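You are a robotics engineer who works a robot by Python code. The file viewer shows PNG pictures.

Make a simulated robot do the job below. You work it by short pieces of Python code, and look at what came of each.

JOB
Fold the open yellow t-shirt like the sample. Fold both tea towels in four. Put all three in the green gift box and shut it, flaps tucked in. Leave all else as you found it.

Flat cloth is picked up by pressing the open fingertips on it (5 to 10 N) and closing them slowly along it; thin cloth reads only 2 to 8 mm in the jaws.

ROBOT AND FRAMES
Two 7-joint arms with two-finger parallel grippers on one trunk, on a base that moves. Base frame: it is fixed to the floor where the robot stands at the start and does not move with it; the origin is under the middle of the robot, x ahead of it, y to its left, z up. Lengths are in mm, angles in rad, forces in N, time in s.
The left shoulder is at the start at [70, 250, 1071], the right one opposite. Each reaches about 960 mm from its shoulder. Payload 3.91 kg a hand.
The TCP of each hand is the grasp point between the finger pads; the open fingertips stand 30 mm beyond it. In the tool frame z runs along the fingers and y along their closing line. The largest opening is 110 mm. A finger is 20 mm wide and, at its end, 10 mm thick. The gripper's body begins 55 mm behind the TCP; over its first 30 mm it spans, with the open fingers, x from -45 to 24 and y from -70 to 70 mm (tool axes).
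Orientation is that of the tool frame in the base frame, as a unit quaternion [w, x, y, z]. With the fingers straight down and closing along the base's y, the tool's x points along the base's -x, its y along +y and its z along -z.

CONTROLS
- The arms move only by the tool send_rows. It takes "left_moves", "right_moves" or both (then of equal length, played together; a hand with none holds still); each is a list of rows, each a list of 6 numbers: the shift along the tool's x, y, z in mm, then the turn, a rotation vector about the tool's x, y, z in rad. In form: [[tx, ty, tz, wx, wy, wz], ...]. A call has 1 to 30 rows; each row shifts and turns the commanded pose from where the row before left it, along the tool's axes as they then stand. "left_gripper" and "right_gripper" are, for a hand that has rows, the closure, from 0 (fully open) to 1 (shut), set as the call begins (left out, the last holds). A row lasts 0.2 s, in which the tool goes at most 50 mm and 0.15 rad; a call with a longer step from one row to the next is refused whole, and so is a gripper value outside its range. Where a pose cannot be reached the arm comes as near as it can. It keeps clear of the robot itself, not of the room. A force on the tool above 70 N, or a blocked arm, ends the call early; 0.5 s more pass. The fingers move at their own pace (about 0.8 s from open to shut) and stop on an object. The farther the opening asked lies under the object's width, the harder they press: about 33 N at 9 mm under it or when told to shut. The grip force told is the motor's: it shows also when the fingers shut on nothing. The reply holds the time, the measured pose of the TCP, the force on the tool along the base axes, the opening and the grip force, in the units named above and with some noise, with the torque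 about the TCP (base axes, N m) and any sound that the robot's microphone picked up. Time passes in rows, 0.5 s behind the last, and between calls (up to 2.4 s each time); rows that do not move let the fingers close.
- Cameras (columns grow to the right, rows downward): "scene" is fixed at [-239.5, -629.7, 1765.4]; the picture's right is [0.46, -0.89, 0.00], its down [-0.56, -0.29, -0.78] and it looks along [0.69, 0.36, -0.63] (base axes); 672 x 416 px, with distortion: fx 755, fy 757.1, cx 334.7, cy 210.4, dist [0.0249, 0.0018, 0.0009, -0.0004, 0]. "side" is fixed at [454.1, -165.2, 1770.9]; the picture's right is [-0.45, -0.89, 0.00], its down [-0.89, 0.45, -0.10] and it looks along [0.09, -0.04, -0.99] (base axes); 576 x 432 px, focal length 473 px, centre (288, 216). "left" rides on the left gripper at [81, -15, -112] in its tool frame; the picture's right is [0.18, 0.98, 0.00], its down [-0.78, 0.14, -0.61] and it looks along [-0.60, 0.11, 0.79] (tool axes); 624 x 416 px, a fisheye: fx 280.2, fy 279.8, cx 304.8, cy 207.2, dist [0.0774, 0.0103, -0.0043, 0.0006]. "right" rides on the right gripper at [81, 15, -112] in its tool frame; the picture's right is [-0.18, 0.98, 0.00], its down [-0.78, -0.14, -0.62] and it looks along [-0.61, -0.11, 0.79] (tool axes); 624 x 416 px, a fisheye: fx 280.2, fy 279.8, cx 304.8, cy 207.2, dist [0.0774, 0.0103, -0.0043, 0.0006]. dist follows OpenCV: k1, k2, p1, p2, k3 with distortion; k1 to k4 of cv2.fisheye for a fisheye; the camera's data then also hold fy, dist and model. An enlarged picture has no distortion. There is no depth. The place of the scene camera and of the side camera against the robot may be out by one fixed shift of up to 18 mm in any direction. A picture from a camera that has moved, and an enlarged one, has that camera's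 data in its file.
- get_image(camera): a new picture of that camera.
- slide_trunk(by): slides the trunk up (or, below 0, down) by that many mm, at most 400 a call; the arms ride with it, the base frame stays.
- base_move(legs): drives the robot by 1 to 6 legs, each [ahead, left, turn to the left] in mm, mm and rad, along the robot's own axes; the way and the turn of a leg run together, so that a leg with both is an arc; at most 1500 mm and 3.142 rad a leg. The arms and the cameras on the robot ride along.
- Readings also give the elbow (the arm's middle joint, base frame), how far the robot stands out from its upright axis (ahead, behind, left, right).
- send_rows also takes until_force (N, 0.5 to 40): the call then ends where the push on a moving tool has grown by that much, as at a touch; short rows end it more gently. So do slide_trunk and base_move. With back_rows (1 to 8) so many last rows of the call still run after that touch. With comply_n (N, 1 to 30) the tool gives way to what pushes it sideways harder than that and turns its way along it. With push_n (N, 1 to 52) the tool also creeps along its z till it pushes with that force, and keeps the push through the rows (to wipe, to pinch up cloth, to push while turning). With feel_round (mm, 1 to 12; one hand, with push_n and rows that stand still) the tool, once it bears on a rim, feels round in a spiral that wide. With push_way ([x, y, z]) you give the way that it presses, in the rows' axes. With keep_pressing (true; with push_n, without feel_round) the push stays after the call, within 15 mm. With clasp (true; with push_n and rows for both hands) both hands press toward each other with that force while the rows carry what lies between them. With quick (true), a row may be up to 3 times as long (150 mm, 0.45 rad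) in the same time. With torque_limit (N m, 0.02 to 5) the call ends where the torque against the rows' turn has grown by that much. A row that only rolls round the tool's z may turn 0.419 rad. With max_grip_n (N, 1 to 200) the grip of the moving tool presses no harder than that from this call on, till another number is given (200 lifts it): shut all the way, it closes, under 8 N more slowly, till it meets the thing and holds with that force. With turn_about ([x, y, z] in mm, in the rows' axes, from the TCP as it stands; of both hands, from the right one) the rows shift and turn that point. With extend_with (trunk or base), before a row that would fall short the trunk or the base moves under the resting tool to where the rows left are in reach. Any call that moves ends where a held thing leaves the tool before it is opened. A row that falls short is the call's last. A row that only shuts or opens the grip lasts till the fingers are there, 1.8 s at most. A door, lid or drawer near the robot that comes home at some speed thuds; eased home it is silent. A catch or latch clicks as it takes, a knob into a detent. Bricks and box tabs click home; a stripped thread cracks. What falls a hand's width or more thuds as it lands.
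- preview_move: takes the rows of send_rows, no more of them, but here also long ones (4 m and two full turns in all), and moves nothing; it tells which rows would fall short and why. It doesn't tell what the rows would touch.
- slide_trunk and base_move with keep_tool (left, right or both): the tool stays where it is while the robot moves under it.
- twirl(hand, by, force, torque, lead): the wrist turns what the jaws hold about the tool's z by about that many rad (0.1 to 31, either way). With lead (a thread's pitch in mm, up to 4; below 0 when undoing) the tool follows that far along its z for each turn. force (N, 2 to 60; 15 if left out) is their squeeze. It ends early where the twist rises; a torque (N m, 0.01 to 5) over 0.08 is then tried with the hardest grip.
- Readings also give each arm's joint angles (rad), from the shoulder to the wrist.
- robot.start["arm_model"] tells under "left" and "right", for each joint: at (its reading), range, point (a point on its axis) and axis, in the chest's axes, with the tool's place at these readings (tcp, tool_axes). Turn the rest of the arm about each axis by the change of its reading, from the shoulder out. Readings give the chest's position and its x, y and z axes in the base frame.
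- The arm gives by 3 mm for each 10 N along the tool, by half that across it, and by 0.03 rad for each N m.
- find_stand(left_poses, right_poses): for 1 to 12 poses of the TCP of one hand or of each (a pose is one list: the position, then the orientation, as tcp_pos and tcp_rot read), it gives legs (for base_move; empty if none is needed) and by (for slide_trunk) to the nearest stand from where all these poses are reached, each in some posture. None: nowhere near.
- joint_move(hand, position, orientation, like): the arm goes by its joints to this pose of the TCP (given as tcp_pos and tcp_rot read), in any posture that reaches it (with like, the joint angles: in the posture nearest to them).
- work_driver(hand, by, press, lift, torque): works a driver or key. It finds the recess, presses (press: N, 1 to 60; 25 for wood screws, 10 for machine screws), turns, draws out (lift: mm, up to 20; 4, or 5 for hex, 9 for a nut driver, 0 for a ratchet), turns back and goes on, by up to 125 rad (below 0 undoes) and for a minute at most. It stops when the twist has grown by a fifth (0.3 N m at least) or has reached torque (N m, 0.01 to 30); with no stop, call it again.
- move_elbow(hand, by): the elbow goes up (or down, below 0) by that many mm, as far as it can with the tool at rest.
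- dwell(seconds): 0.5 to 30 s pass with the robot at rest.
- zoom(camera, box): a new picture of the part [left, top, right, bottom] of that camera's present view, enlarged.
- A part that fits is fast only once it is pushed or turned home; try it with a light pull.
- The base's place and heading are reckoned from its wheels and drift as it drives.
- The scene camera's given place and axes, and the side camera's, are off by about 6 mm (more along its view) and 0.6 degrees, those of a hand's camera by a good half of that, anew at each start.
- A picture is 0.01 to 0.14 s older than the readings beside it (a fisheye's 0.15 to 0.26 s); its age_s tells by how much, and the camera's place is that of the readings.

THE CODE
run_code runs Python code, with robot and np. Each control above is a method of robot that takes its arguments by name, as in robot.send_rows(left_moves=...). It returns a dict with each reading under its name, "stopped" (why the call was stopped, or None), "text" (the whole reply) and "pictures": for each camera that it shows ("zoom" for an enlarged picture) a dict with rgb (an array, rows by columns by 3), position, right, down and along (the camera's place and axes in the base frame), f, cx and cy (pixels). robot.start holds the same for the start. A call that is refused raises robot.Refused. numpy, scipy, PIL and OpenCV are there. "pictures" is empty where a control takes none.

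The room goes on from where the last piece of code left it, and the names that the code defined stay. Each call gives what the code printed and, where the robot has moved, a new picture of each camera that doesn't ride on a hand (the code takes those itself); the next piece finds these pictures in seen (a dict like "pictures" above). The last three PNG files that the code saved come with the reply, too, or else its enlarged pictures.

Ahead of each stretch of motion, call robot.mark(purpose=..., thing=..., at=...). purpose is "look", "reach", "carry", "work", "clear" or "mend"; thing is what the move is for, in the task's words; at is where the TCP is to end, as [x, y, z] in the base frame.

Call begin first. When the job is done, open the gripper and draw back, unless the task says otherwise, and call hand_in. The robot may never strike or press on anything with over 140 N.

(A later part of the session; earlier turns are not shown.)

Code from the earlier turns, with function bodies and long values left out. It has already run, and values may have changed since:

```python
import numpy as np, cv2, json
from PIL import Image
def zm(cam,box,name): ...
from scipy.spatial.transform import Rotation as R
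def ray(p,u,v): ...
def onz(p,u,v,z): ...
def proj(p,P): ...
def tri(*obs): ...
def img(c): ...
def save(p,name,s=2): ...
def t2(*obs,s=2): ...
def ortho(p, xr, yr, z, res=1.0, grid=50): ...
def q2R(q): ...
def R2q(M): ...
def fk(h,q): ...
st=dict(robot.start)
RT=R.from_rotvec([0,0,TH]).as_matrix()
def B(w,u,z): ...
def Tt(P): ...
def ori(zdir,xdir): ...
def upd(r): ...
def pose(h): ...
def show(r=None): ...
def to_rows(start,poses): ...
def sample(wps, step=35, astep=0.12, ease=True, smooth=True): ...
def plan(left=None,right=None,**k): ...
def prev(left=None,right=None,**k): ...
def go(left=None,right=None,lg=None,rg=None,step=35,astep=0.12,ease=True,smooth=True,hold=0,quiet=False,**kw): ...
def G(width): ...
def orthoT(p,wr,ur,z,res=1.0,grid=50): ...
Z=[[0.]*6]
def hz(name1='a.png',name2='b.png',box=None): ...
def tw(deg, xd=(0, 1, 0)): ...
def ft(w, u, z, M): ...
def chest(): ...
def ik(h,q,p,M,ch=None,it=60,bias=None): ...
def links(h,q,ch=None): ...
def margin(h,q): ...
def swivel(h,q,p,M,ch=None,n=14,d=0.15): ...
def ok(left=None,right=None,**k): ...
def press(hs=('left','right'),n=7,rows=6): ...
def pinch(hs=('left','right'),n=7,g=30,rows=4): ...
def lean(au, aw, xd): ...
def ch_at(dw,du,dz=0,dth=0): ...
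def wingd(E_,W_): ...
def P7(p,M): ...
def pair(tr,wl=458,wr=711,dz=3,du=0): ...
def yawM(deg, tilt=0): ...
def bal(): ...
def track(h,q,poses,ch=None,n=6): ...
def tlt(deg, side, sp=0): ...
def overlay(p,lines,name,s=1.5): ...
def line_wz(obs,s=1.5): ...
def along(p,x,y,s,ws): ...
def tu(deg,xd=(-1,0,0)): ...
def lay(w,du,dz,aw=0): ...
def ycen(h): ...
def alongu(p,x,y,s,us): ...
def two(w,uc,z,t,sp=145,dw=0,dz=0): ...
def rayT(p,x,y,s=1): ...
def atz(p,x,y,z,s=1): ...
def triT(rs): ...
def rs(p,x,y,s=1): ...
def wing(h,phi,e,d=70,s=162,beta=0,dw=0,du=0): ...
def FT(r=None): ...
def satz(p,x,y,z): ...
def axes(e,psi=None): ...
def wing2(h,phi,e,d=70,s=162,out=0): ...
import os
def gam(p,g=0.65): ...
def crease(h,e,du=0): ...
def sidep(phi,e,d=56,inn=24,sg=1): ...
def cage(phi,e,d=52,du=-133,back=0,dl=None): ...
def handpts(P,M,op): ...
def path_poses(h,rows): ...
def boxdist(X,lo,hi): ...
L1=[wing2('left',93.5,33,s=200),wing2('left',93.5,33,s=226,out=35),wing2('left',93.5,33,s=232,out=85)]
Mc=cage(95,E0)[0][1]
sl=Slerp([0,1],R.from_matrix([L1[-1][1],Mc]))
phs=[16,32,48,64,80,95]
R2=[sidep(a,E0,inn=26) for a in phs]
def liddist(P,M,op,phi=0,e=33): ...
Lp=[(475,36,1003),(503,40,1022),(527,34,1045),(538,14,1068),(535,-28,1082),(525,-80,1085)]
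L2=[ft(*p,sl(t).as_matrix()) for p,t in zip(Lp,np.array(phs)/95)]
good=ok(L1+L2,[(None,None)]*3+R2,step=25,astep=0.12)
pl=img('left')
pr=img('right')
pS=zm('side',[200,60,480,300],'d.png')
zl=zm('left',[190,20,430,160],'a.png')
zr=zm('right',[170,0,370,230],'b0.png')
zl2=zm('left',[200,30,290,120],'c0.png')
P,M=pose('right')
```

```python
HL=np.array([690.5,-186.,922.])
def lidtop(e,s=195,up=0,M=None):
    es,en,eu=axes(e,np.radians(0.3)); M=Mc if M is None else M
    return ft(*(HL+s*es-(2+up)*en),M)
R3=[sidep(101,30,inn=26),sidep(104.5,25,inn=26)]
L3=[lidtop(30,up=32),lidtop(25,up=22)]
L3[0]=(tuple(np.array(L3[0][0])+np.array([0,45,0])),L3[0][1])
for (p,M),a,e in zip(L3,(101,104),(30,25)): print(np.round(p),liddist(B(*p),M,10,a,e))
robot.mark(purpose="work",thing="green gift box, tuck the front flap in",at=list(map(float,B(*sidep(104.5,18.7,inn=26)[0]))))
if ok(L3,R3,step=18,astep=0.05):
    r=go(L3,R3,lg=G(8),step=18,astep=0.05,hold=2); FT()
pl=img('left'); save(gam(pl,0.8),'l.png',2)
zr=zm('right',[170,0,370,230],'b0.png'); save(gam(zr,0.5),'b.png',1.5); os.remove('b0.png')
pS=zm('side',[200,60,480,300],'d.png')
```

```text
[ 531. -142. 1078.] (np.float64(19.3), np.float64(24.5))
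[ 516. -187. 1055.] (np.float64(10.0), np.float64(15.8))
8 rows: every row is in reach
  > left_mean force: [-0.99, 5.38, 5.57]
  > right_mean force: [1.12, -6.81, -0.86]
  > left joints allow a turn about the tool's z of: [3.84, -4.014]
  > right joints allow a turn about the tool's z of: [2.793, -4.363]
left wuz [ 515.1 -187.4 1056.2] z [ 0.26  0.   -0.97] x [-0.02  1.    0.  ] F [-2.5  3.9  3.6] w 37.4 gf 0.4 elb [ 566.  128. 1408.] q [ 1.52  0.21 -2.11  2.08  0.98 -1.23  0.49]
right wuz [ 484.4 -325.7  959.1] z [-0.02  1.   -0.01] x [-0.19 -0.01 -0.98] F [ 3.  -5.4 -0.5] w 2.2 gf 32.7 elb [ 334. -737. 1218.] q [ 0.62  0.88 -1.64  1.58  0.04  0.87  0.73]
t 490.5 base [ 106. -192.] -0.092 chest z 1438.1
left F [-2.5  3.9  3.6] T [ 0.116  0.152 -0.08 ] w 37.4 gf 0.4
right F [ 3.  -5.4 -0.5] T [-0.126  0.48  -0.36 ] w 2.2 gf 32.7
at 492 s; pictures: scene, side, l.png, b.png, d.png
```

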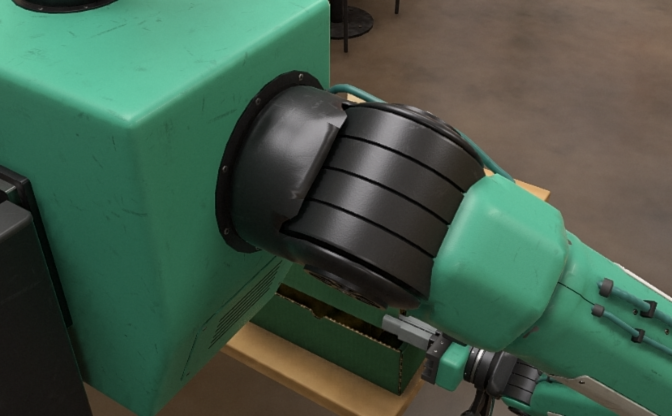

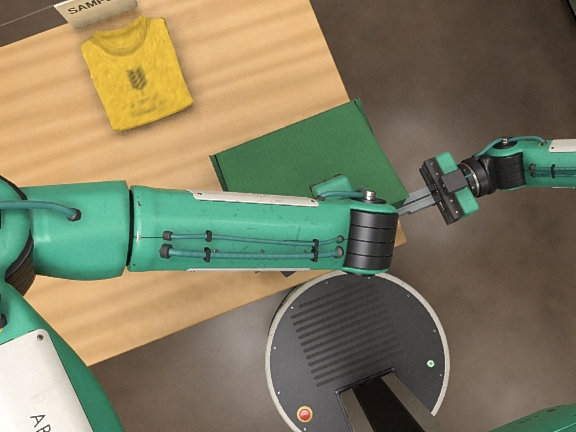

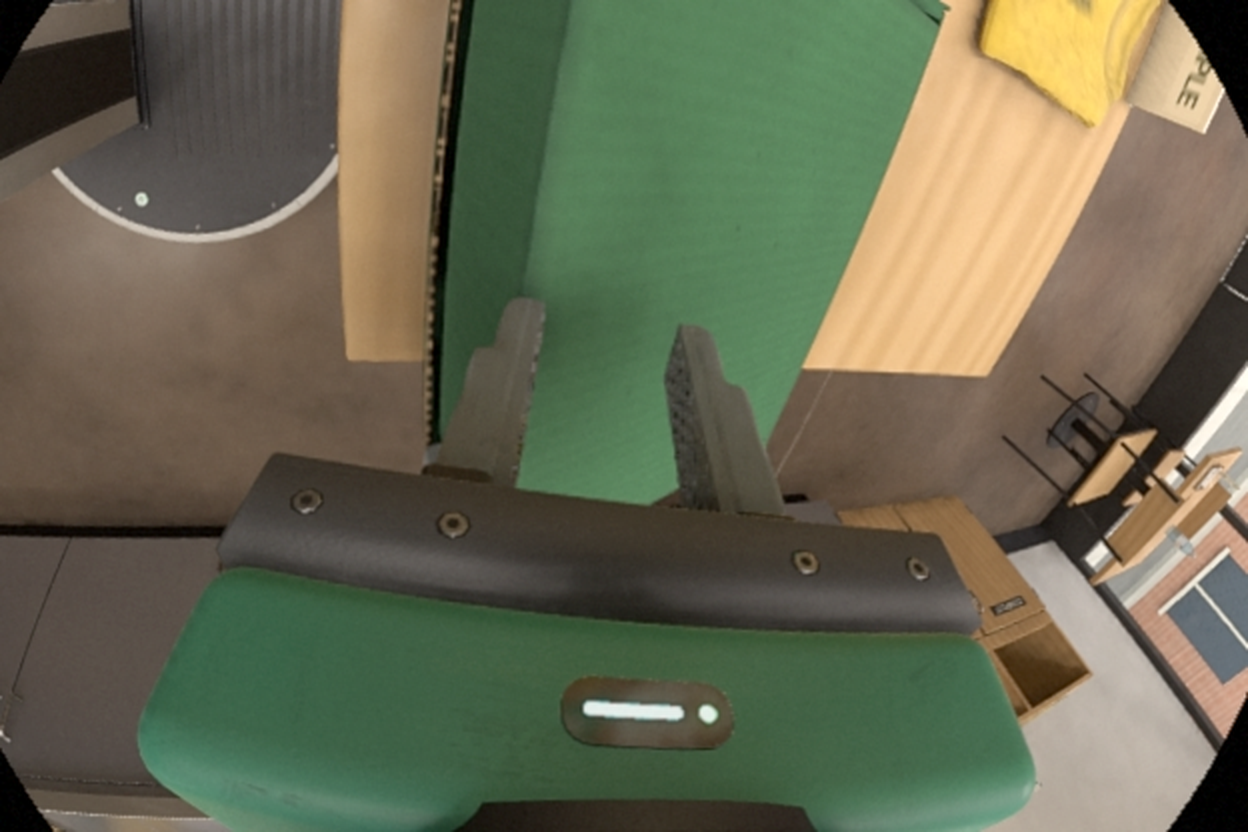

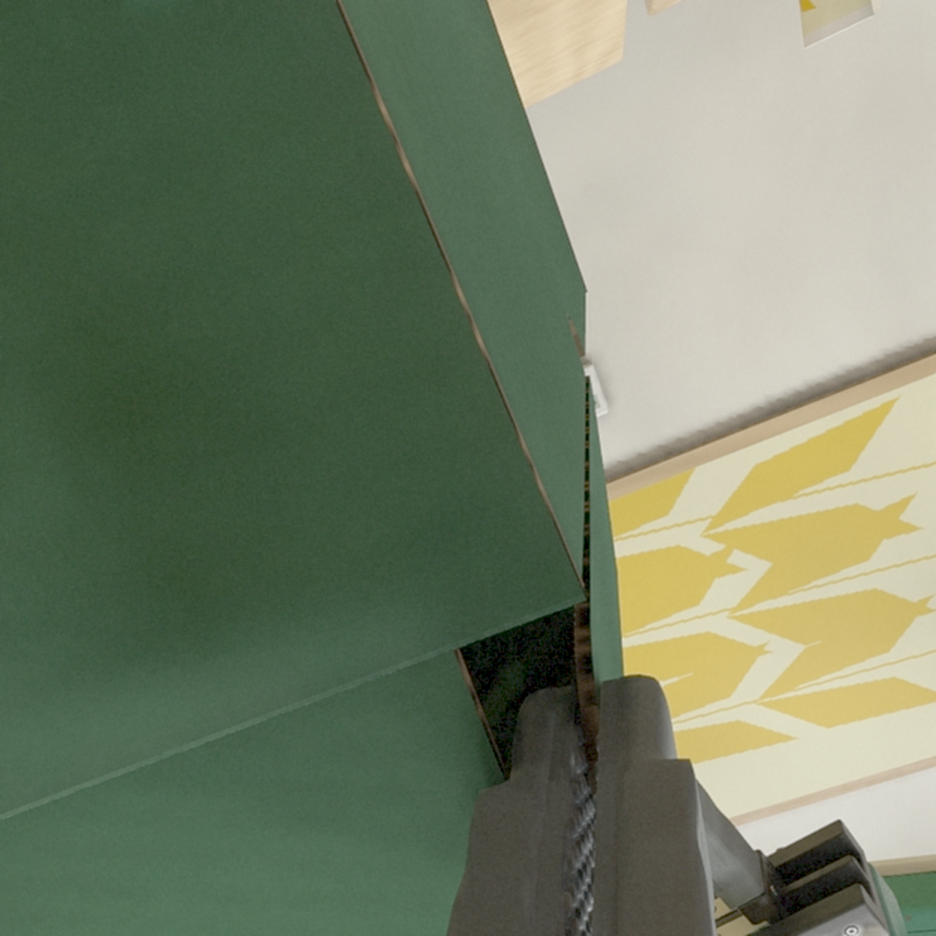

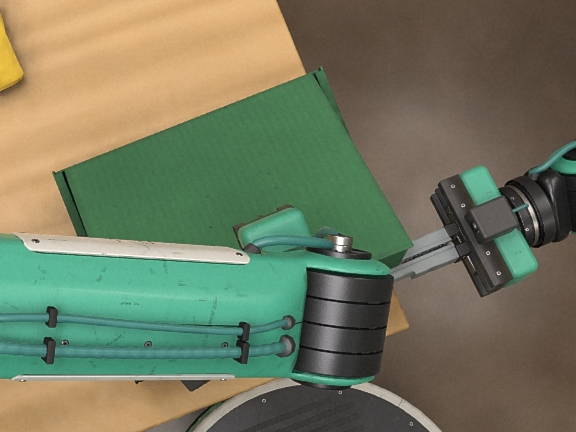

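```python
z1=zm('left',[180,0,290,110],'a0.png'); z2=zm('left',[180,130,290,240],'b0.png')
W=Image.new('RGB',(1248,624))
for im,x in ((z1,0),(z2,624)): W.paste(Image.fromarray(gam(im,0.65)['rgb']).resize((624,624)),(x,0))
W.save('w.png'); os.remove('a0.png'); os.remove('b0.png')
zc=zm('scene',[240,260,440,400],'s.png')
print(st['text'][-900:])
```

```text
: [0.13, 0.14, -0.08]
left_grip_width: 37.4
left_finger_force: 0.4
left_joint angles: [1.52, 0.213, -2.112, 2.075, 0.977, -1.234, 0.492]
left_elbow: [575.9, 74.0, 1407.8]
right_tcp_pos: [451.7, -369.7, 959.1]
right_tcp_rot: [0.468, -0.43, 0.566, 0.525]
right_force: [2.5, -5.7, -0.5]
right_mean force: [1.12, -6.81, -0.86]
right_ft_torque: [-0.08, 0.49, -0.36]
right_grip_width: 2.2
right_finger_force: 32.7
right_joint angles: [0.625, 0.878, -1.642, 1.578, 0.04, 0.871, 0.733]
right_elbow: [263.0, -765.1, 1218.0]
left joints allow a turn about the tool's z of: [3.84, -4.014]
right joints allow a turn about the tool's z of: [2.793, -4.363]
trunk travel left (down, up): [-873.0, 67.0]
robot x, y, heading: [87.2, -201.5, -0.092]
stands out: [540.0, 290.0, 400.0, 620.0]
chest position: [90.3, -204.2, 1438.1]
chest axes: [[0.996, -0.0893, -0.0034], [0.0893, 0.996, 0.0013], [0.0033, -0.0016, 1.0]]
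at 492 s; pictures: w.png, s.png
```

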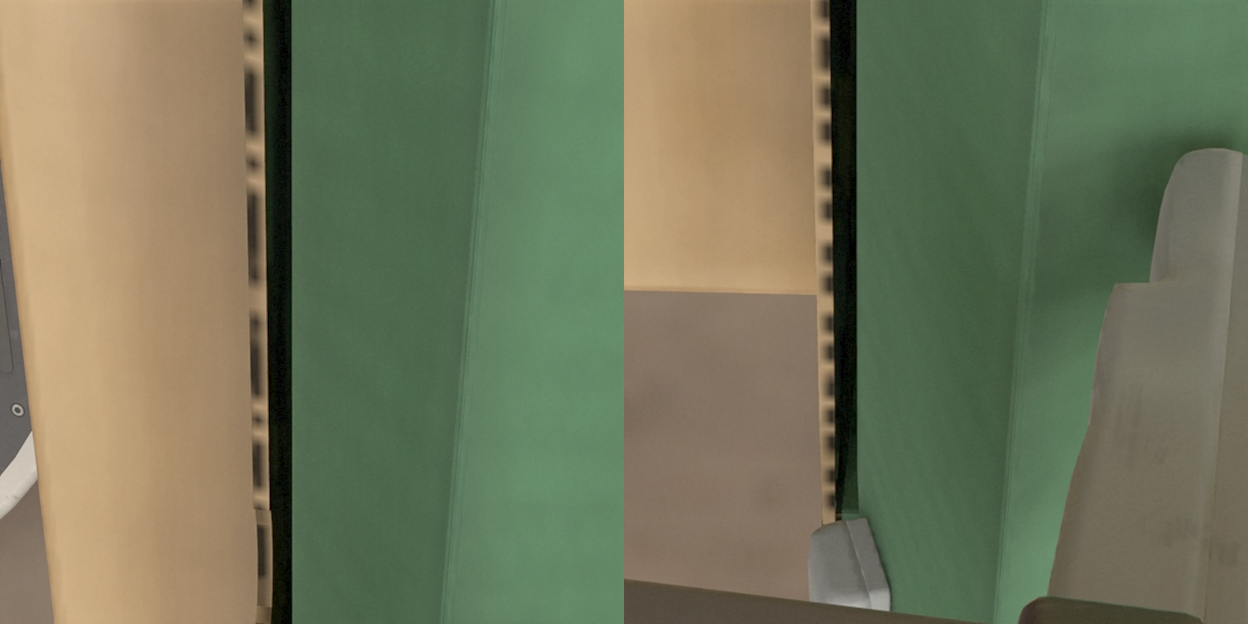

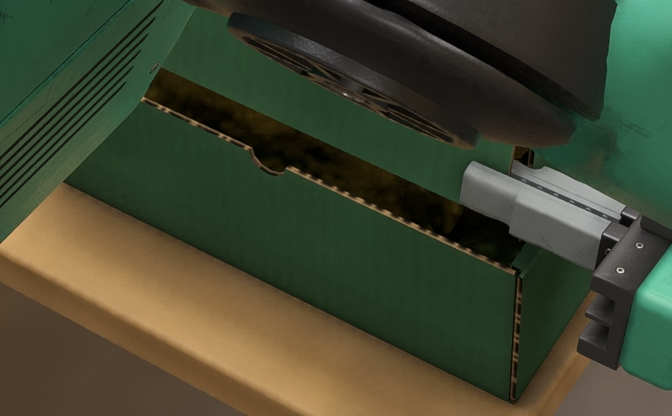

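```python
def rot_about_hinge(h,de,H,psi=0.5,extra=(0,0,0),turn=True):
    P,M=pose(h); Pt=Tt(P); ax=axes(0,np.radians(psi))[2]
    Rm=R.from_rotvec(ax*np.radians(de)).as_matrix()   # de>0 raises the lid
    if turn:
        return (tuple(H+Rm@(Pt-H)+np.array(extra)), RT@Rm@RT.T@M)
    tip=Pt+30*Tt(M[:,2]); return ft(*(H+Rm@(tip-H)+np.array(extra)),M)
R4=[sidep(104.5,21.8,inn=26),sidep(104.5,18.7,inn=26)]
L4=[rot_about_hinge('left',-3.2,HL,extra=(0,1.0,0.2),turn=False),rot_about_hinge('left',-6.3,HL,extra=(0,1.5,-0.3),turn=False)]
print(np.round(L4[-1][0],1),np.round(R4[-1][0],1))
if ok(L4,R4,step=6):
    r=go(L4,R4,lg=G(37),step=6,hold=2,until_force=8); FT()
z2=zm('left',[160,60,330,240],'b0.png'); save(gam(z2,0.7),'l.png',1.3); os.remove('b0.png')
zc=zm('scene',[240,260,440,400],'s.png')
```

```text
[ 504.5 -186.  1036.9] [ 478.8 -322.4  937.3]
5 rows: every row is in reach
  > left_mean force: [2.12, 1.31, 3.16]
  > right_mean force: [-1.48, -2.87, -0.61]
  > left joints allow a turn about the tool's z of: [3.84, -4.014]
  > right joints allow a turn about the tool's z of: [2.967, -4.189]
left wuz [ 506.9 -185.7 1037.2] z [ 0.26  0.01 -0.96] x [-0.02  1.    0.  ] F [2.1 1.6 3.1] w 36.4 gf 0.0 elb [ 565.  124. 1391.] q [ 1.48  0.2  -2.14  2.07  0.92 -1.24  0.52]
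right wuz [ 476.7 -320.6  938.6] z [-0.04  1.    0.  ] x [-0.06  0.   -1.  ] F [-1.4 -2.9 -0.3] w 1.8 gf 33.0 elb [ 331. -725. 1201.] q [ 0.58  0.83 -1.62  1.51  0.    0.92  0.6 ]
t 493.9 base [ 106. -192.] -0.092 chest z 1438.1
left F [2.1 1.6 3.1] T [ 0.101 -0.011 -0.02 ] w 36.4 gf 0.0
right F [-1.4 -2.9 -0.3] T [-0.235  0.149  0.19 ] w 1.8 gf 33.0
at 494 s; pictures: scene, side, l.png, s.png
```

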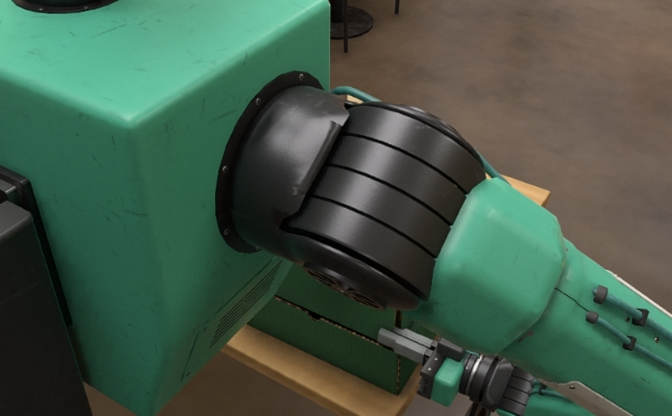

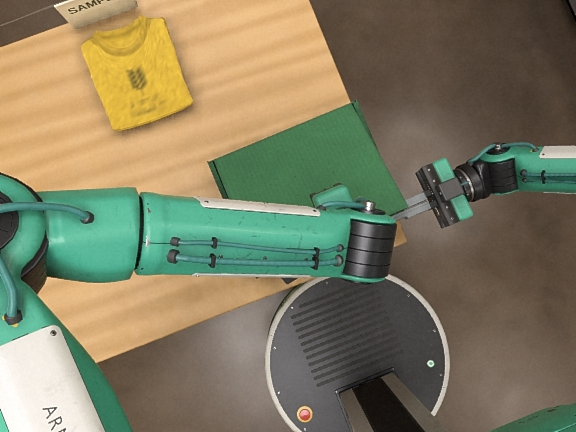

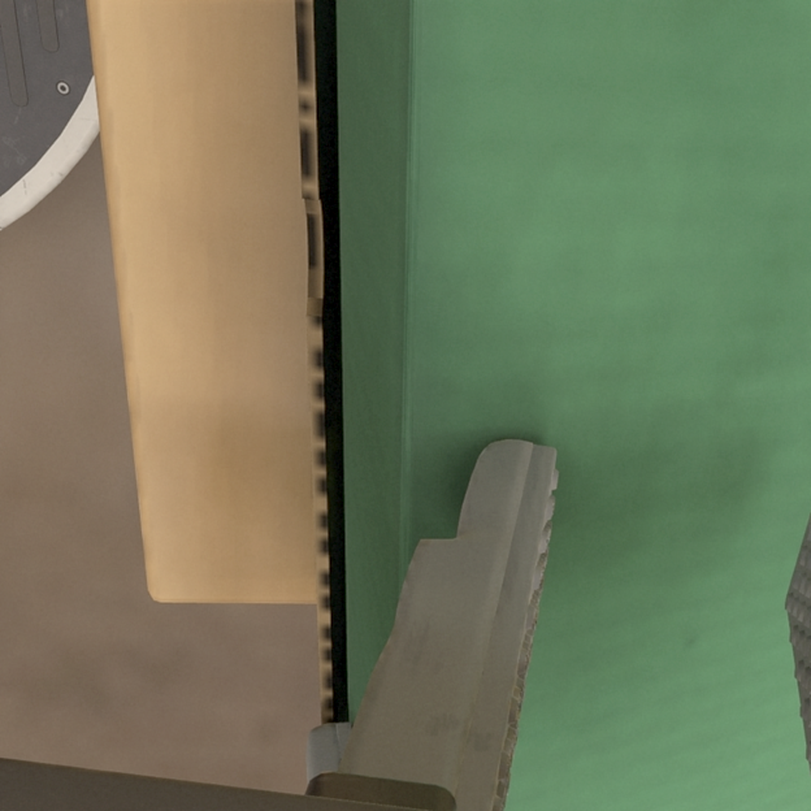

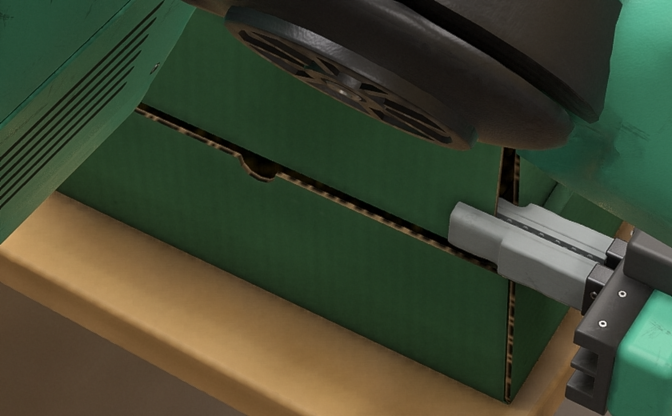

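```python
zc=zm('scene',[335,300,435,362],'s0.png'); save(gam(zc,0.6),'s.png',2); os.remove('s0.png')
zr=zm('right',[230,110,370,250],'b0.png'); save(gam(zr,0.5),'b.png',1.5); os.remove('b0.png')
zd=zm('side',[370,170,460,240],'d0.png'); save(gam(zd,0.8),'d.png',1.6); os.remove('d0.png')
```

```text
at 494 s; pictures: s.png, b.png, d.png
```

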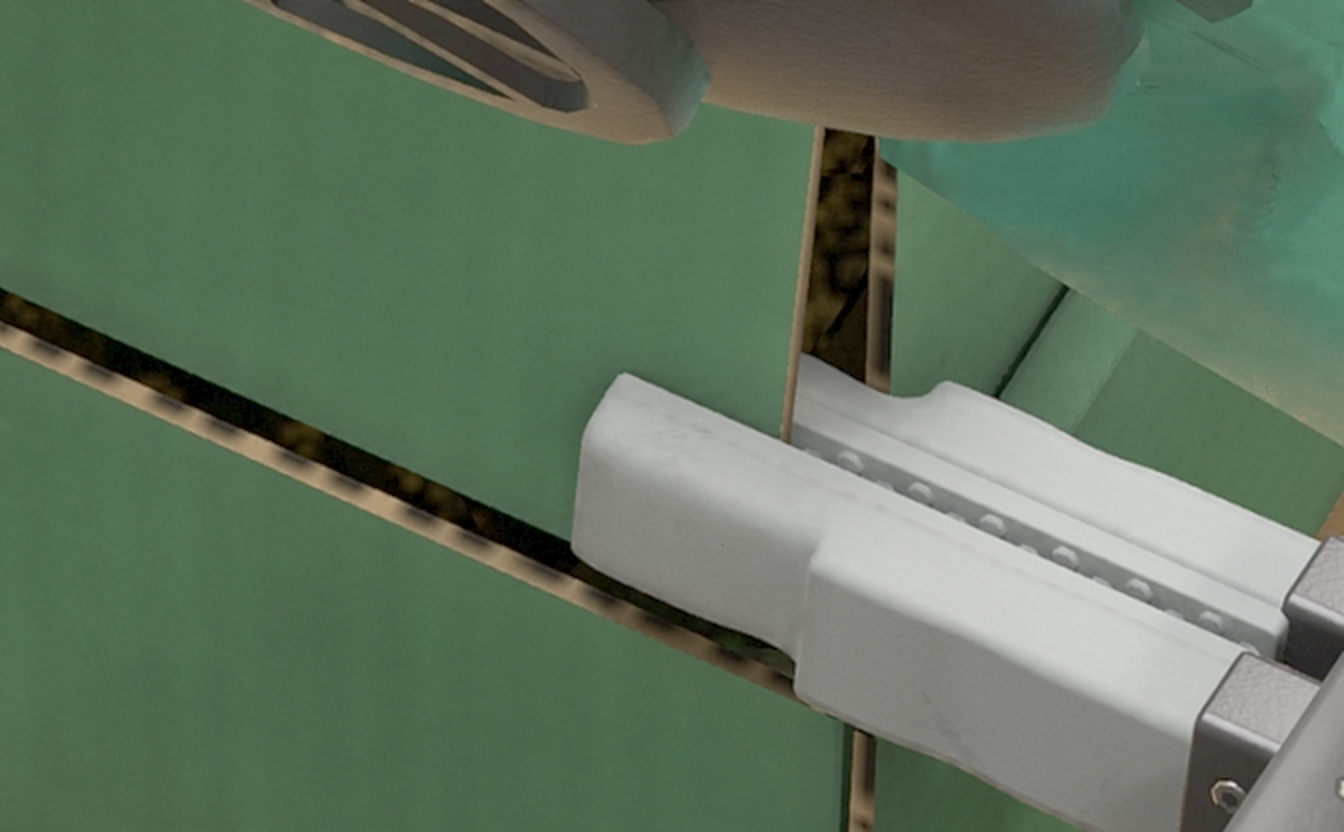

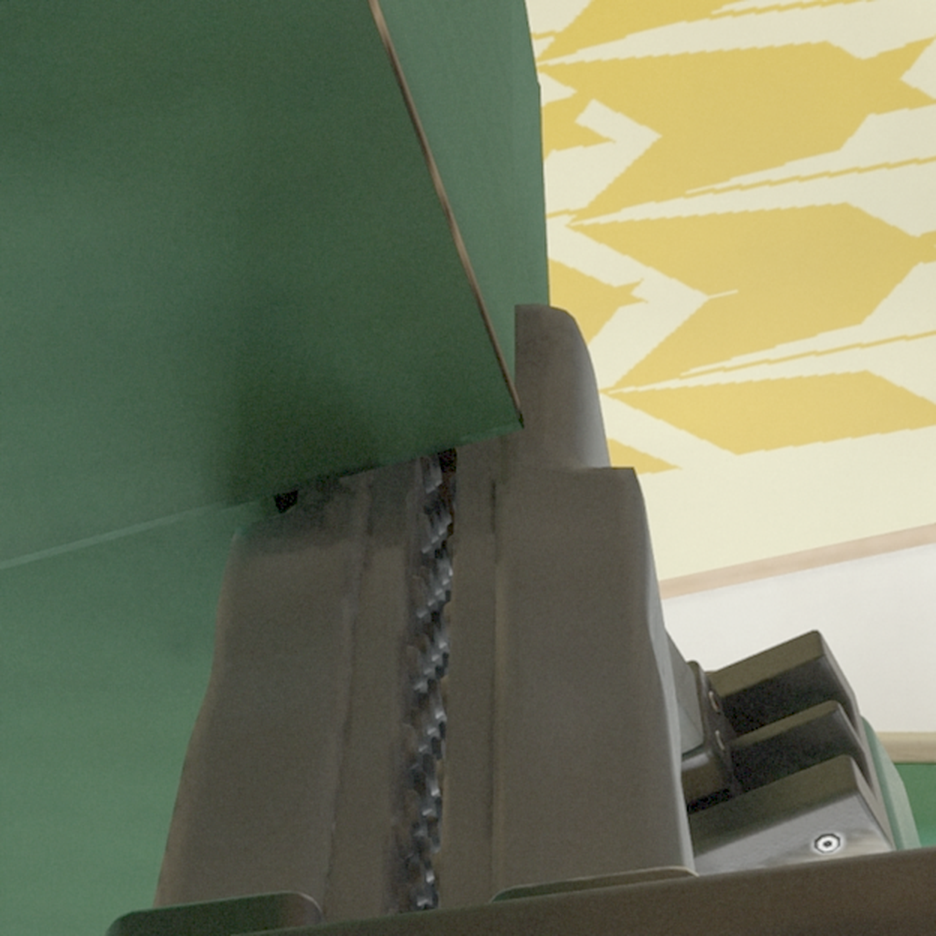

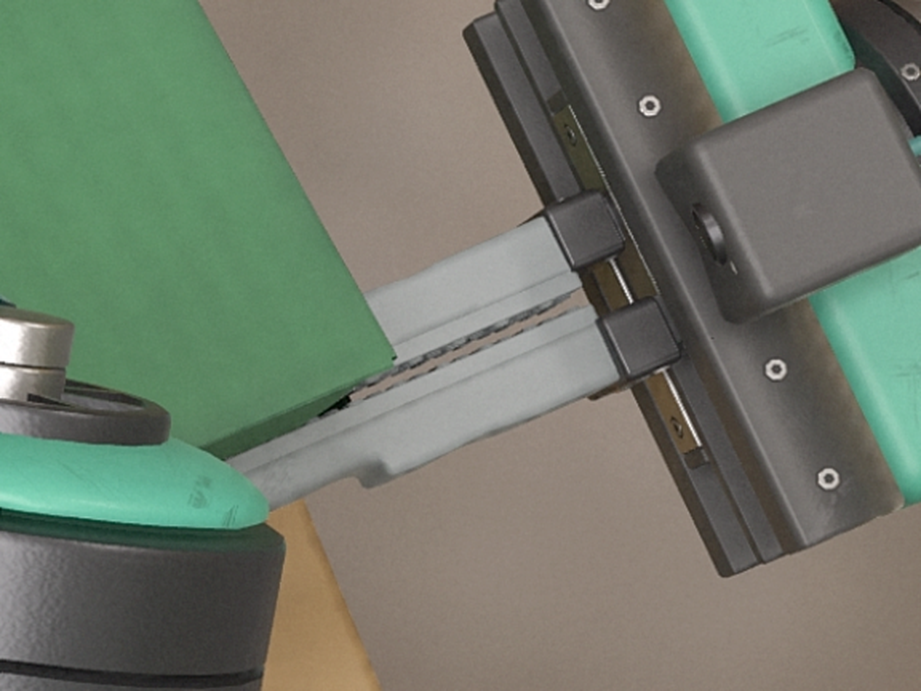

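```python
R5=[sidep(104.3,16.6,inn=25)]
L5=[rot_about_hinge('left',-2.1,HL,extra=(0,0,-0.8),turn=False)]
print(np.round(L5[-1][0],1),np.round(R5[-1][0],1))
if ok(L5,R5,step=3):
    r=go(L5,R5,step=3,hold=2,until_force=7); FT()
zc=zm('scene',[335,300,435,362],'s0.png'); save(gam(zc,0.6),'s.png',2); os.remove('s0.png')
z2=zm('left',[160,60,330,240],'b0.png'); save(gam(z2,0.7),'l.png',1.3); os.remove('b0.png')
```

```text
[ 503.8 -185.8 1029.9] [ 478.2 -323.4  929.5]
5 rows: every row is in reach
STOPPED: stopped in row 6 (right hand): the force on the tool changed by as much as was asked; the commanded pose now lies on the row's line, as far along as the tool got
  > left joints allow a turn about the tool's z of: [3.84, -4.014]
  > right joints allow a turn about the tool's z of: [2.967, -4.189]
  > stopped in row 6 (right hand): the force on the tool changed by as much as was asked; the commanded pose now lies on the row's line, as far along as the tool got
left wuz [ 505.7 -186.  1032.4] z [ 0.27  0.01 -0.96] x [-0.02  1.    0.  ] F [1.7 0.6 3.2] w 36.6 gf 0.1 elb [ 565.  123. 1387.] q [ 1.47  0.2  -2.14  2.06  0.91 -1.24  0.53]
right wuz [ 477.4 -320.3  933.6] z [-0.04  1.    0.  ] x [-0.04  0.   -1.  ] F [-0.7  0.1  1.6] w 1.9 gf 33.0 elb [ 330. -722. 1197.] q [ 0.57  0.83 -1.61  1.49 -0.    0.93  0.58]
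t 495.6 base [ 106. -192.] -0.092 chest z 1438.1
left F [1.7 0.6 3.2] T [ 0.058  0.026 -0.01 ] w 36.6 gf 0.1
right F [-0.7  0.1  1.6] T [-0.063  0.135  0.19 ] w 1.9 gf 33.0
at 496 s; pictures: scene, side, s.png, l.png
```

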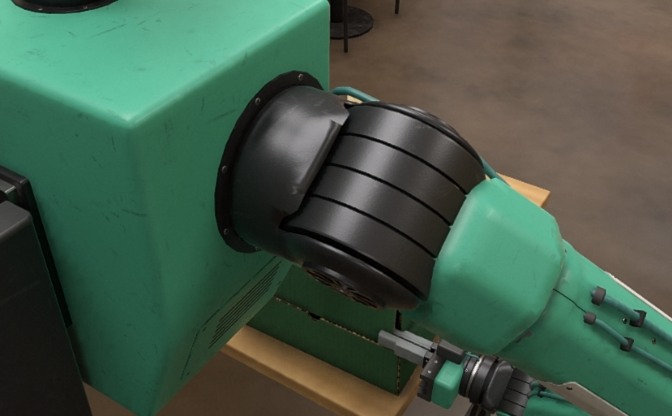

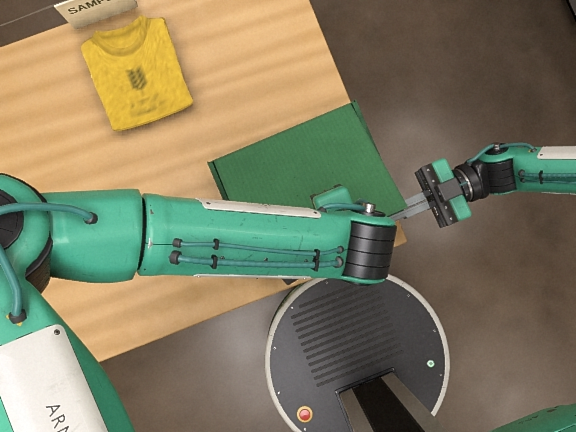

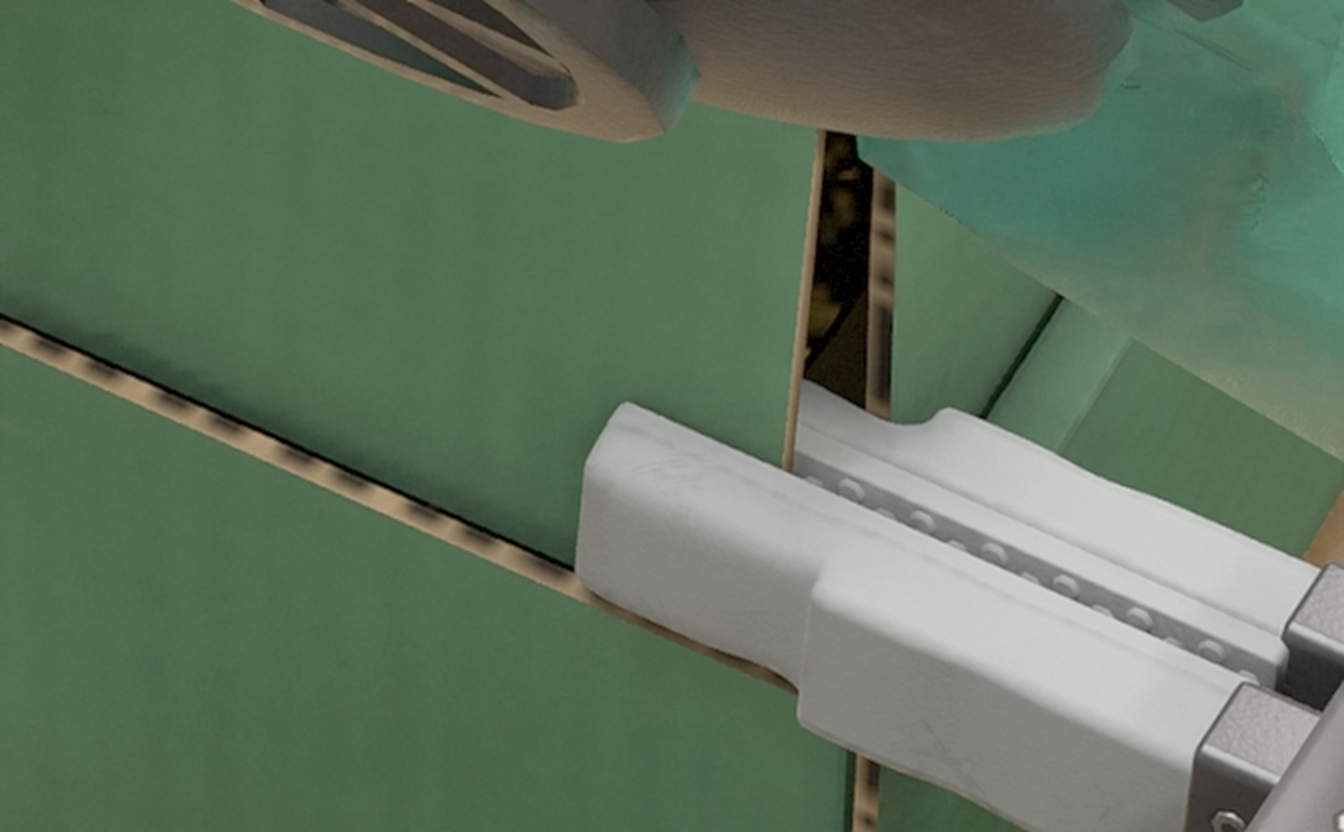

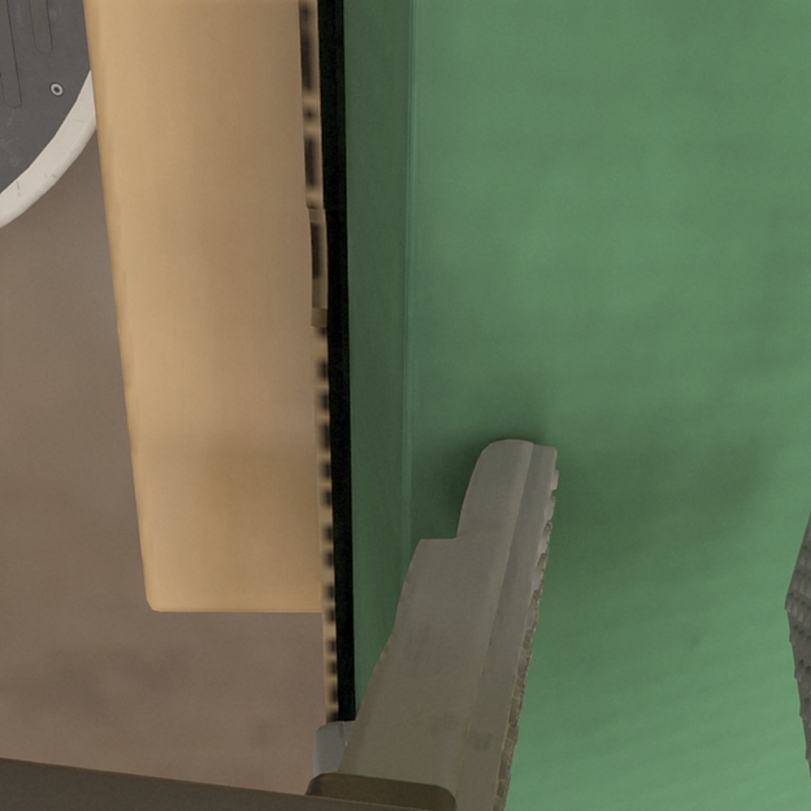

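```python
P,M=pose('right'); Pt=Tt(P); eu_=axes(0)[2]
Cc=Pt-58*Tt(M[:,0])
Rm=R.from_rotvec(eu_*np.radians(2.5)).as_matrix()
p1=Cc+Rm@(Pt-Cc)+np.array([0,0,0.3]); M1=RT@Rm@RT.T@M
print(Pt.round(1),p1.round(1),Tt(M1[:,0]).round(3))
if p1[0]<Pt[0]:
    r=go(None,[(tuple(p1),M1)],step=3,quiet=True); FT()
    robot.mark(purpose="clear",thing="green gift box, front flap",at=list(map(float,B(p1[0]-3,p1[1]-70,p1[2]+25))))
    r=upd(robot.send_rows(right_moves=[[0,0.8,0,0,0,0]]+Z,right_gripper=G(8))); FT()
zc=zm('scene',[335,300,435,362],'s0.png'); save(gam(zc,0.6),'s.png',2); os.remove('s0.png')
z2=zm('left',[160,60,330,240],'b0.png'); save(gam(z2,0.7),'l.png',1.3); os.remove('b0.png')
print(Tt(pose('right')[1][:,1]))
```

```text
[ 477.4 -320.3  933.6] [ 474.8 -320.4  934.1] [-0.084  0.002 -0.996]
left F [2.4 0.7 3.4] T [ 0.052 -0.015 -0.04 ] w 36.4 gf 0.1
right F [ 0.6 -0.4  2.4] T [ 0.213 -0.131  0.17 ] w 1.8 gf 33.2
left F [1.1 0.3 0.7] T [-0.002  0.02   0.   ] w 36.8 gf 0.1
right F [0.9 0.1 1.4] T [ 0.054 -0.045  0.01 ] w 7.8 gf 0.0
[-0.99663418 -0.03700237  0.07315152]
at 497 s; pictures: scene, side, s.png, l.png
```

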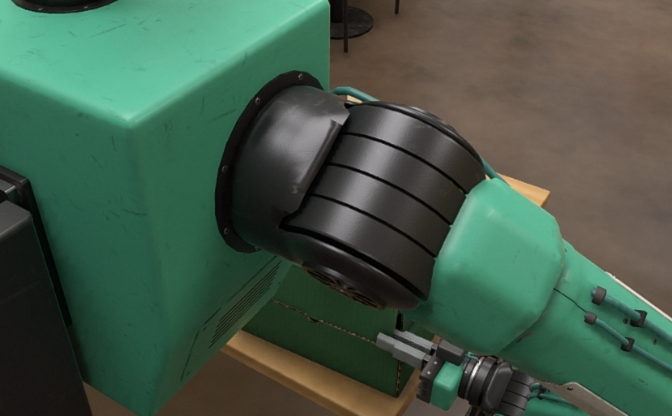

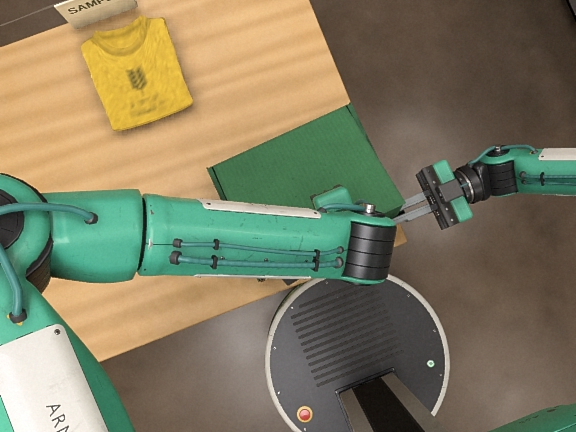

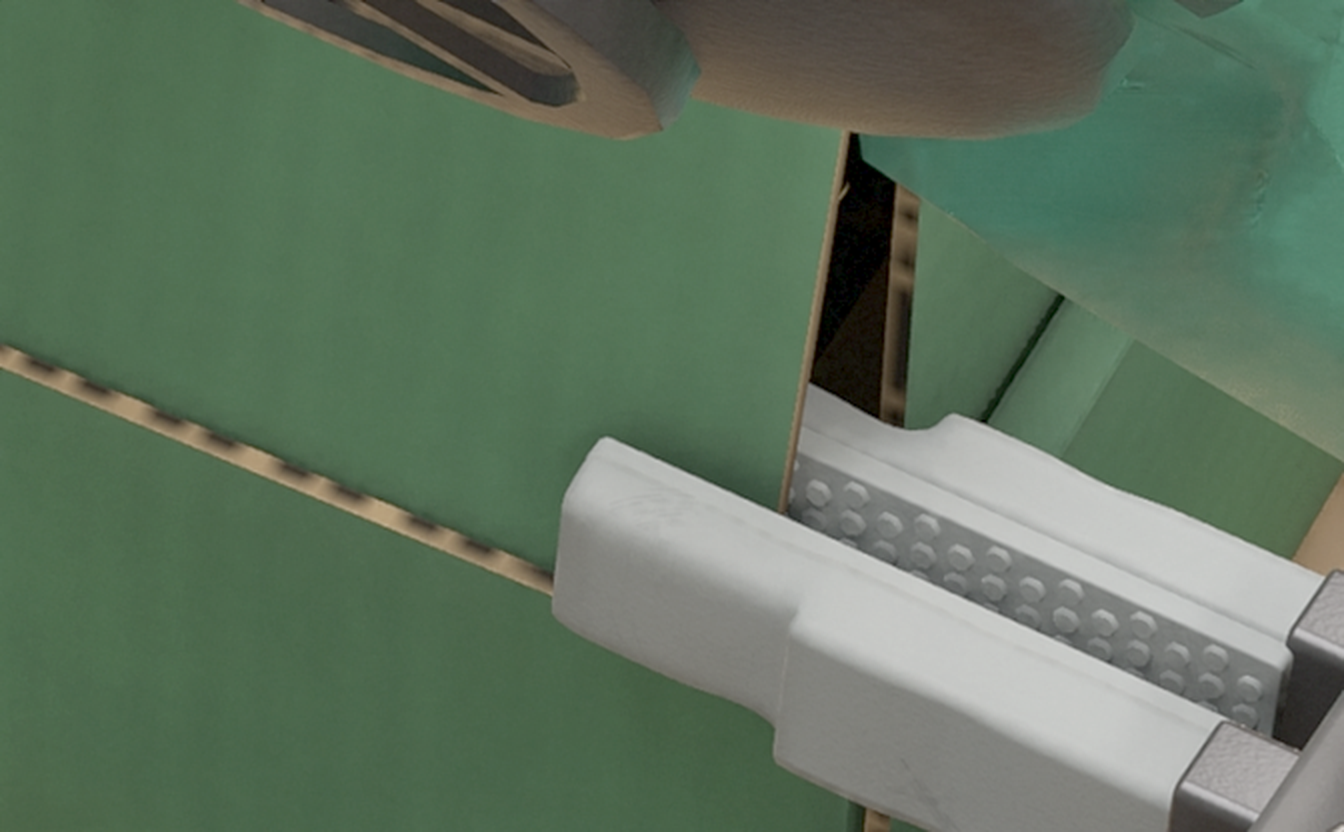

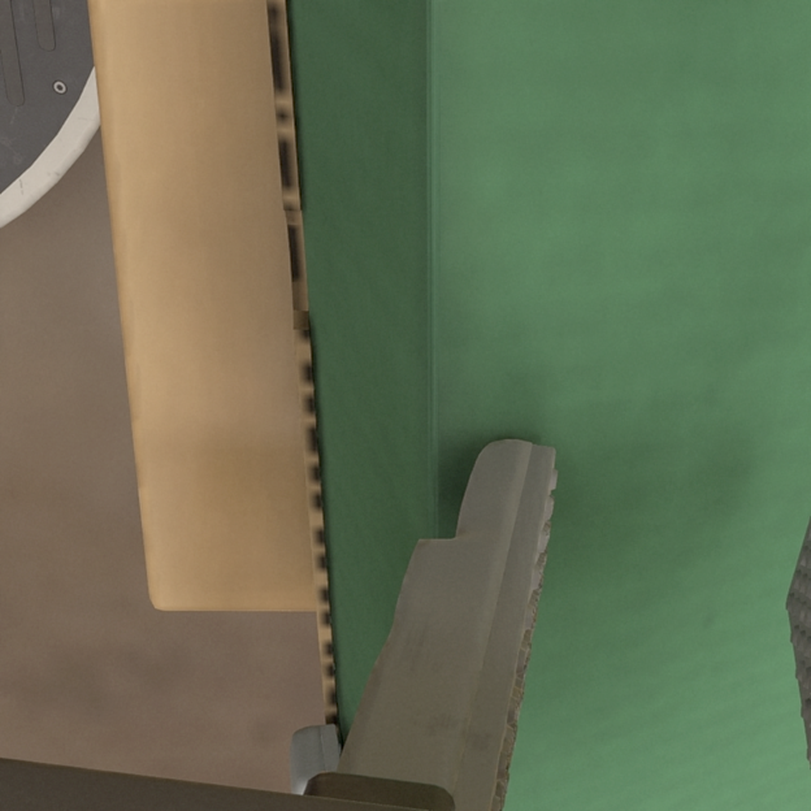

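```python
P,M=pose('right'); Pt=Tt(P); zt=Tt(M[:,2])
R6=[(tuple(Pt-2*zt+np.array([0,0,3.])),M),(tuple(Pt-20*zt+np.array([0,0,4.])),M),(tuple(Pt-55*zt+np.array([0,0,8.])),M)]
Pl,Ml_=pose('left'); Plt=Tt(Pl)
L6=[(tuple(Plt+np.array([-0.5,0,-1.5])),Ml_),(tuple(Plt+np.array([-1,0,-3.])),Ml_),(tuple(Plt+np.array([-2.2,0,-7.])),Ml_)]
if ok(L6,R6,step=9):
    r=go(L6,R6,step=9,hold=1); FT()
zc=zm('scene',[240,260,440,400],'s0.png'); save(gam(zc,0.7),'s.png',1.6); os.remove('s0.png')
pl=img('left'); save(gam(pl,0.8),'l.png',1.6)
pr=img('right'); save(gam(pr,0.7),'r.png',1.6)
```

```text
8 rows: every row is in reach
  > left joints allow a turn about the tool's z of: [3.84, -4.014]
  > right joints allow a turn about the tool's z of: [2.793, -4.189]
left wuz [ 502.1 -186.6 1024.7] z [ 0.26  0.01 -0.96] x [-0.02  1.    0.  ] F [-1.1  0.4  3.1] w 36.9 gf 0.1 elb [ 564.  122. 1380.] q [ 1.45  0.2  -2.15  2.05  0.89 -1.24  0.54]
right wuz [ 476.  -375.8  941.2] z [-0.03  1.    0.  ] x [-0.08  0.   -1.  ] F [ 0.2 -0.1 -0.5] w 7.6 gf 0.0 elb [ 316. -748. 1220.] q [ 0.57  0.92 -1.61  1.48 -0.    1.02  0.62]
t 499.5 base [ 106. -192.] -0.092 chest z 1438.0
left F [-1.1  0.4  3.1] T [ 0.002  0.081 -0.02 ] w 36.9 gf 0.1
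right F [ 0.2 -0.1 -0.5] T [ 0.071 -0.003  0.05 ] w 7.6 gf 0.0
at 500 s; pictures: scene, side, s.png, l.png, r.png
```

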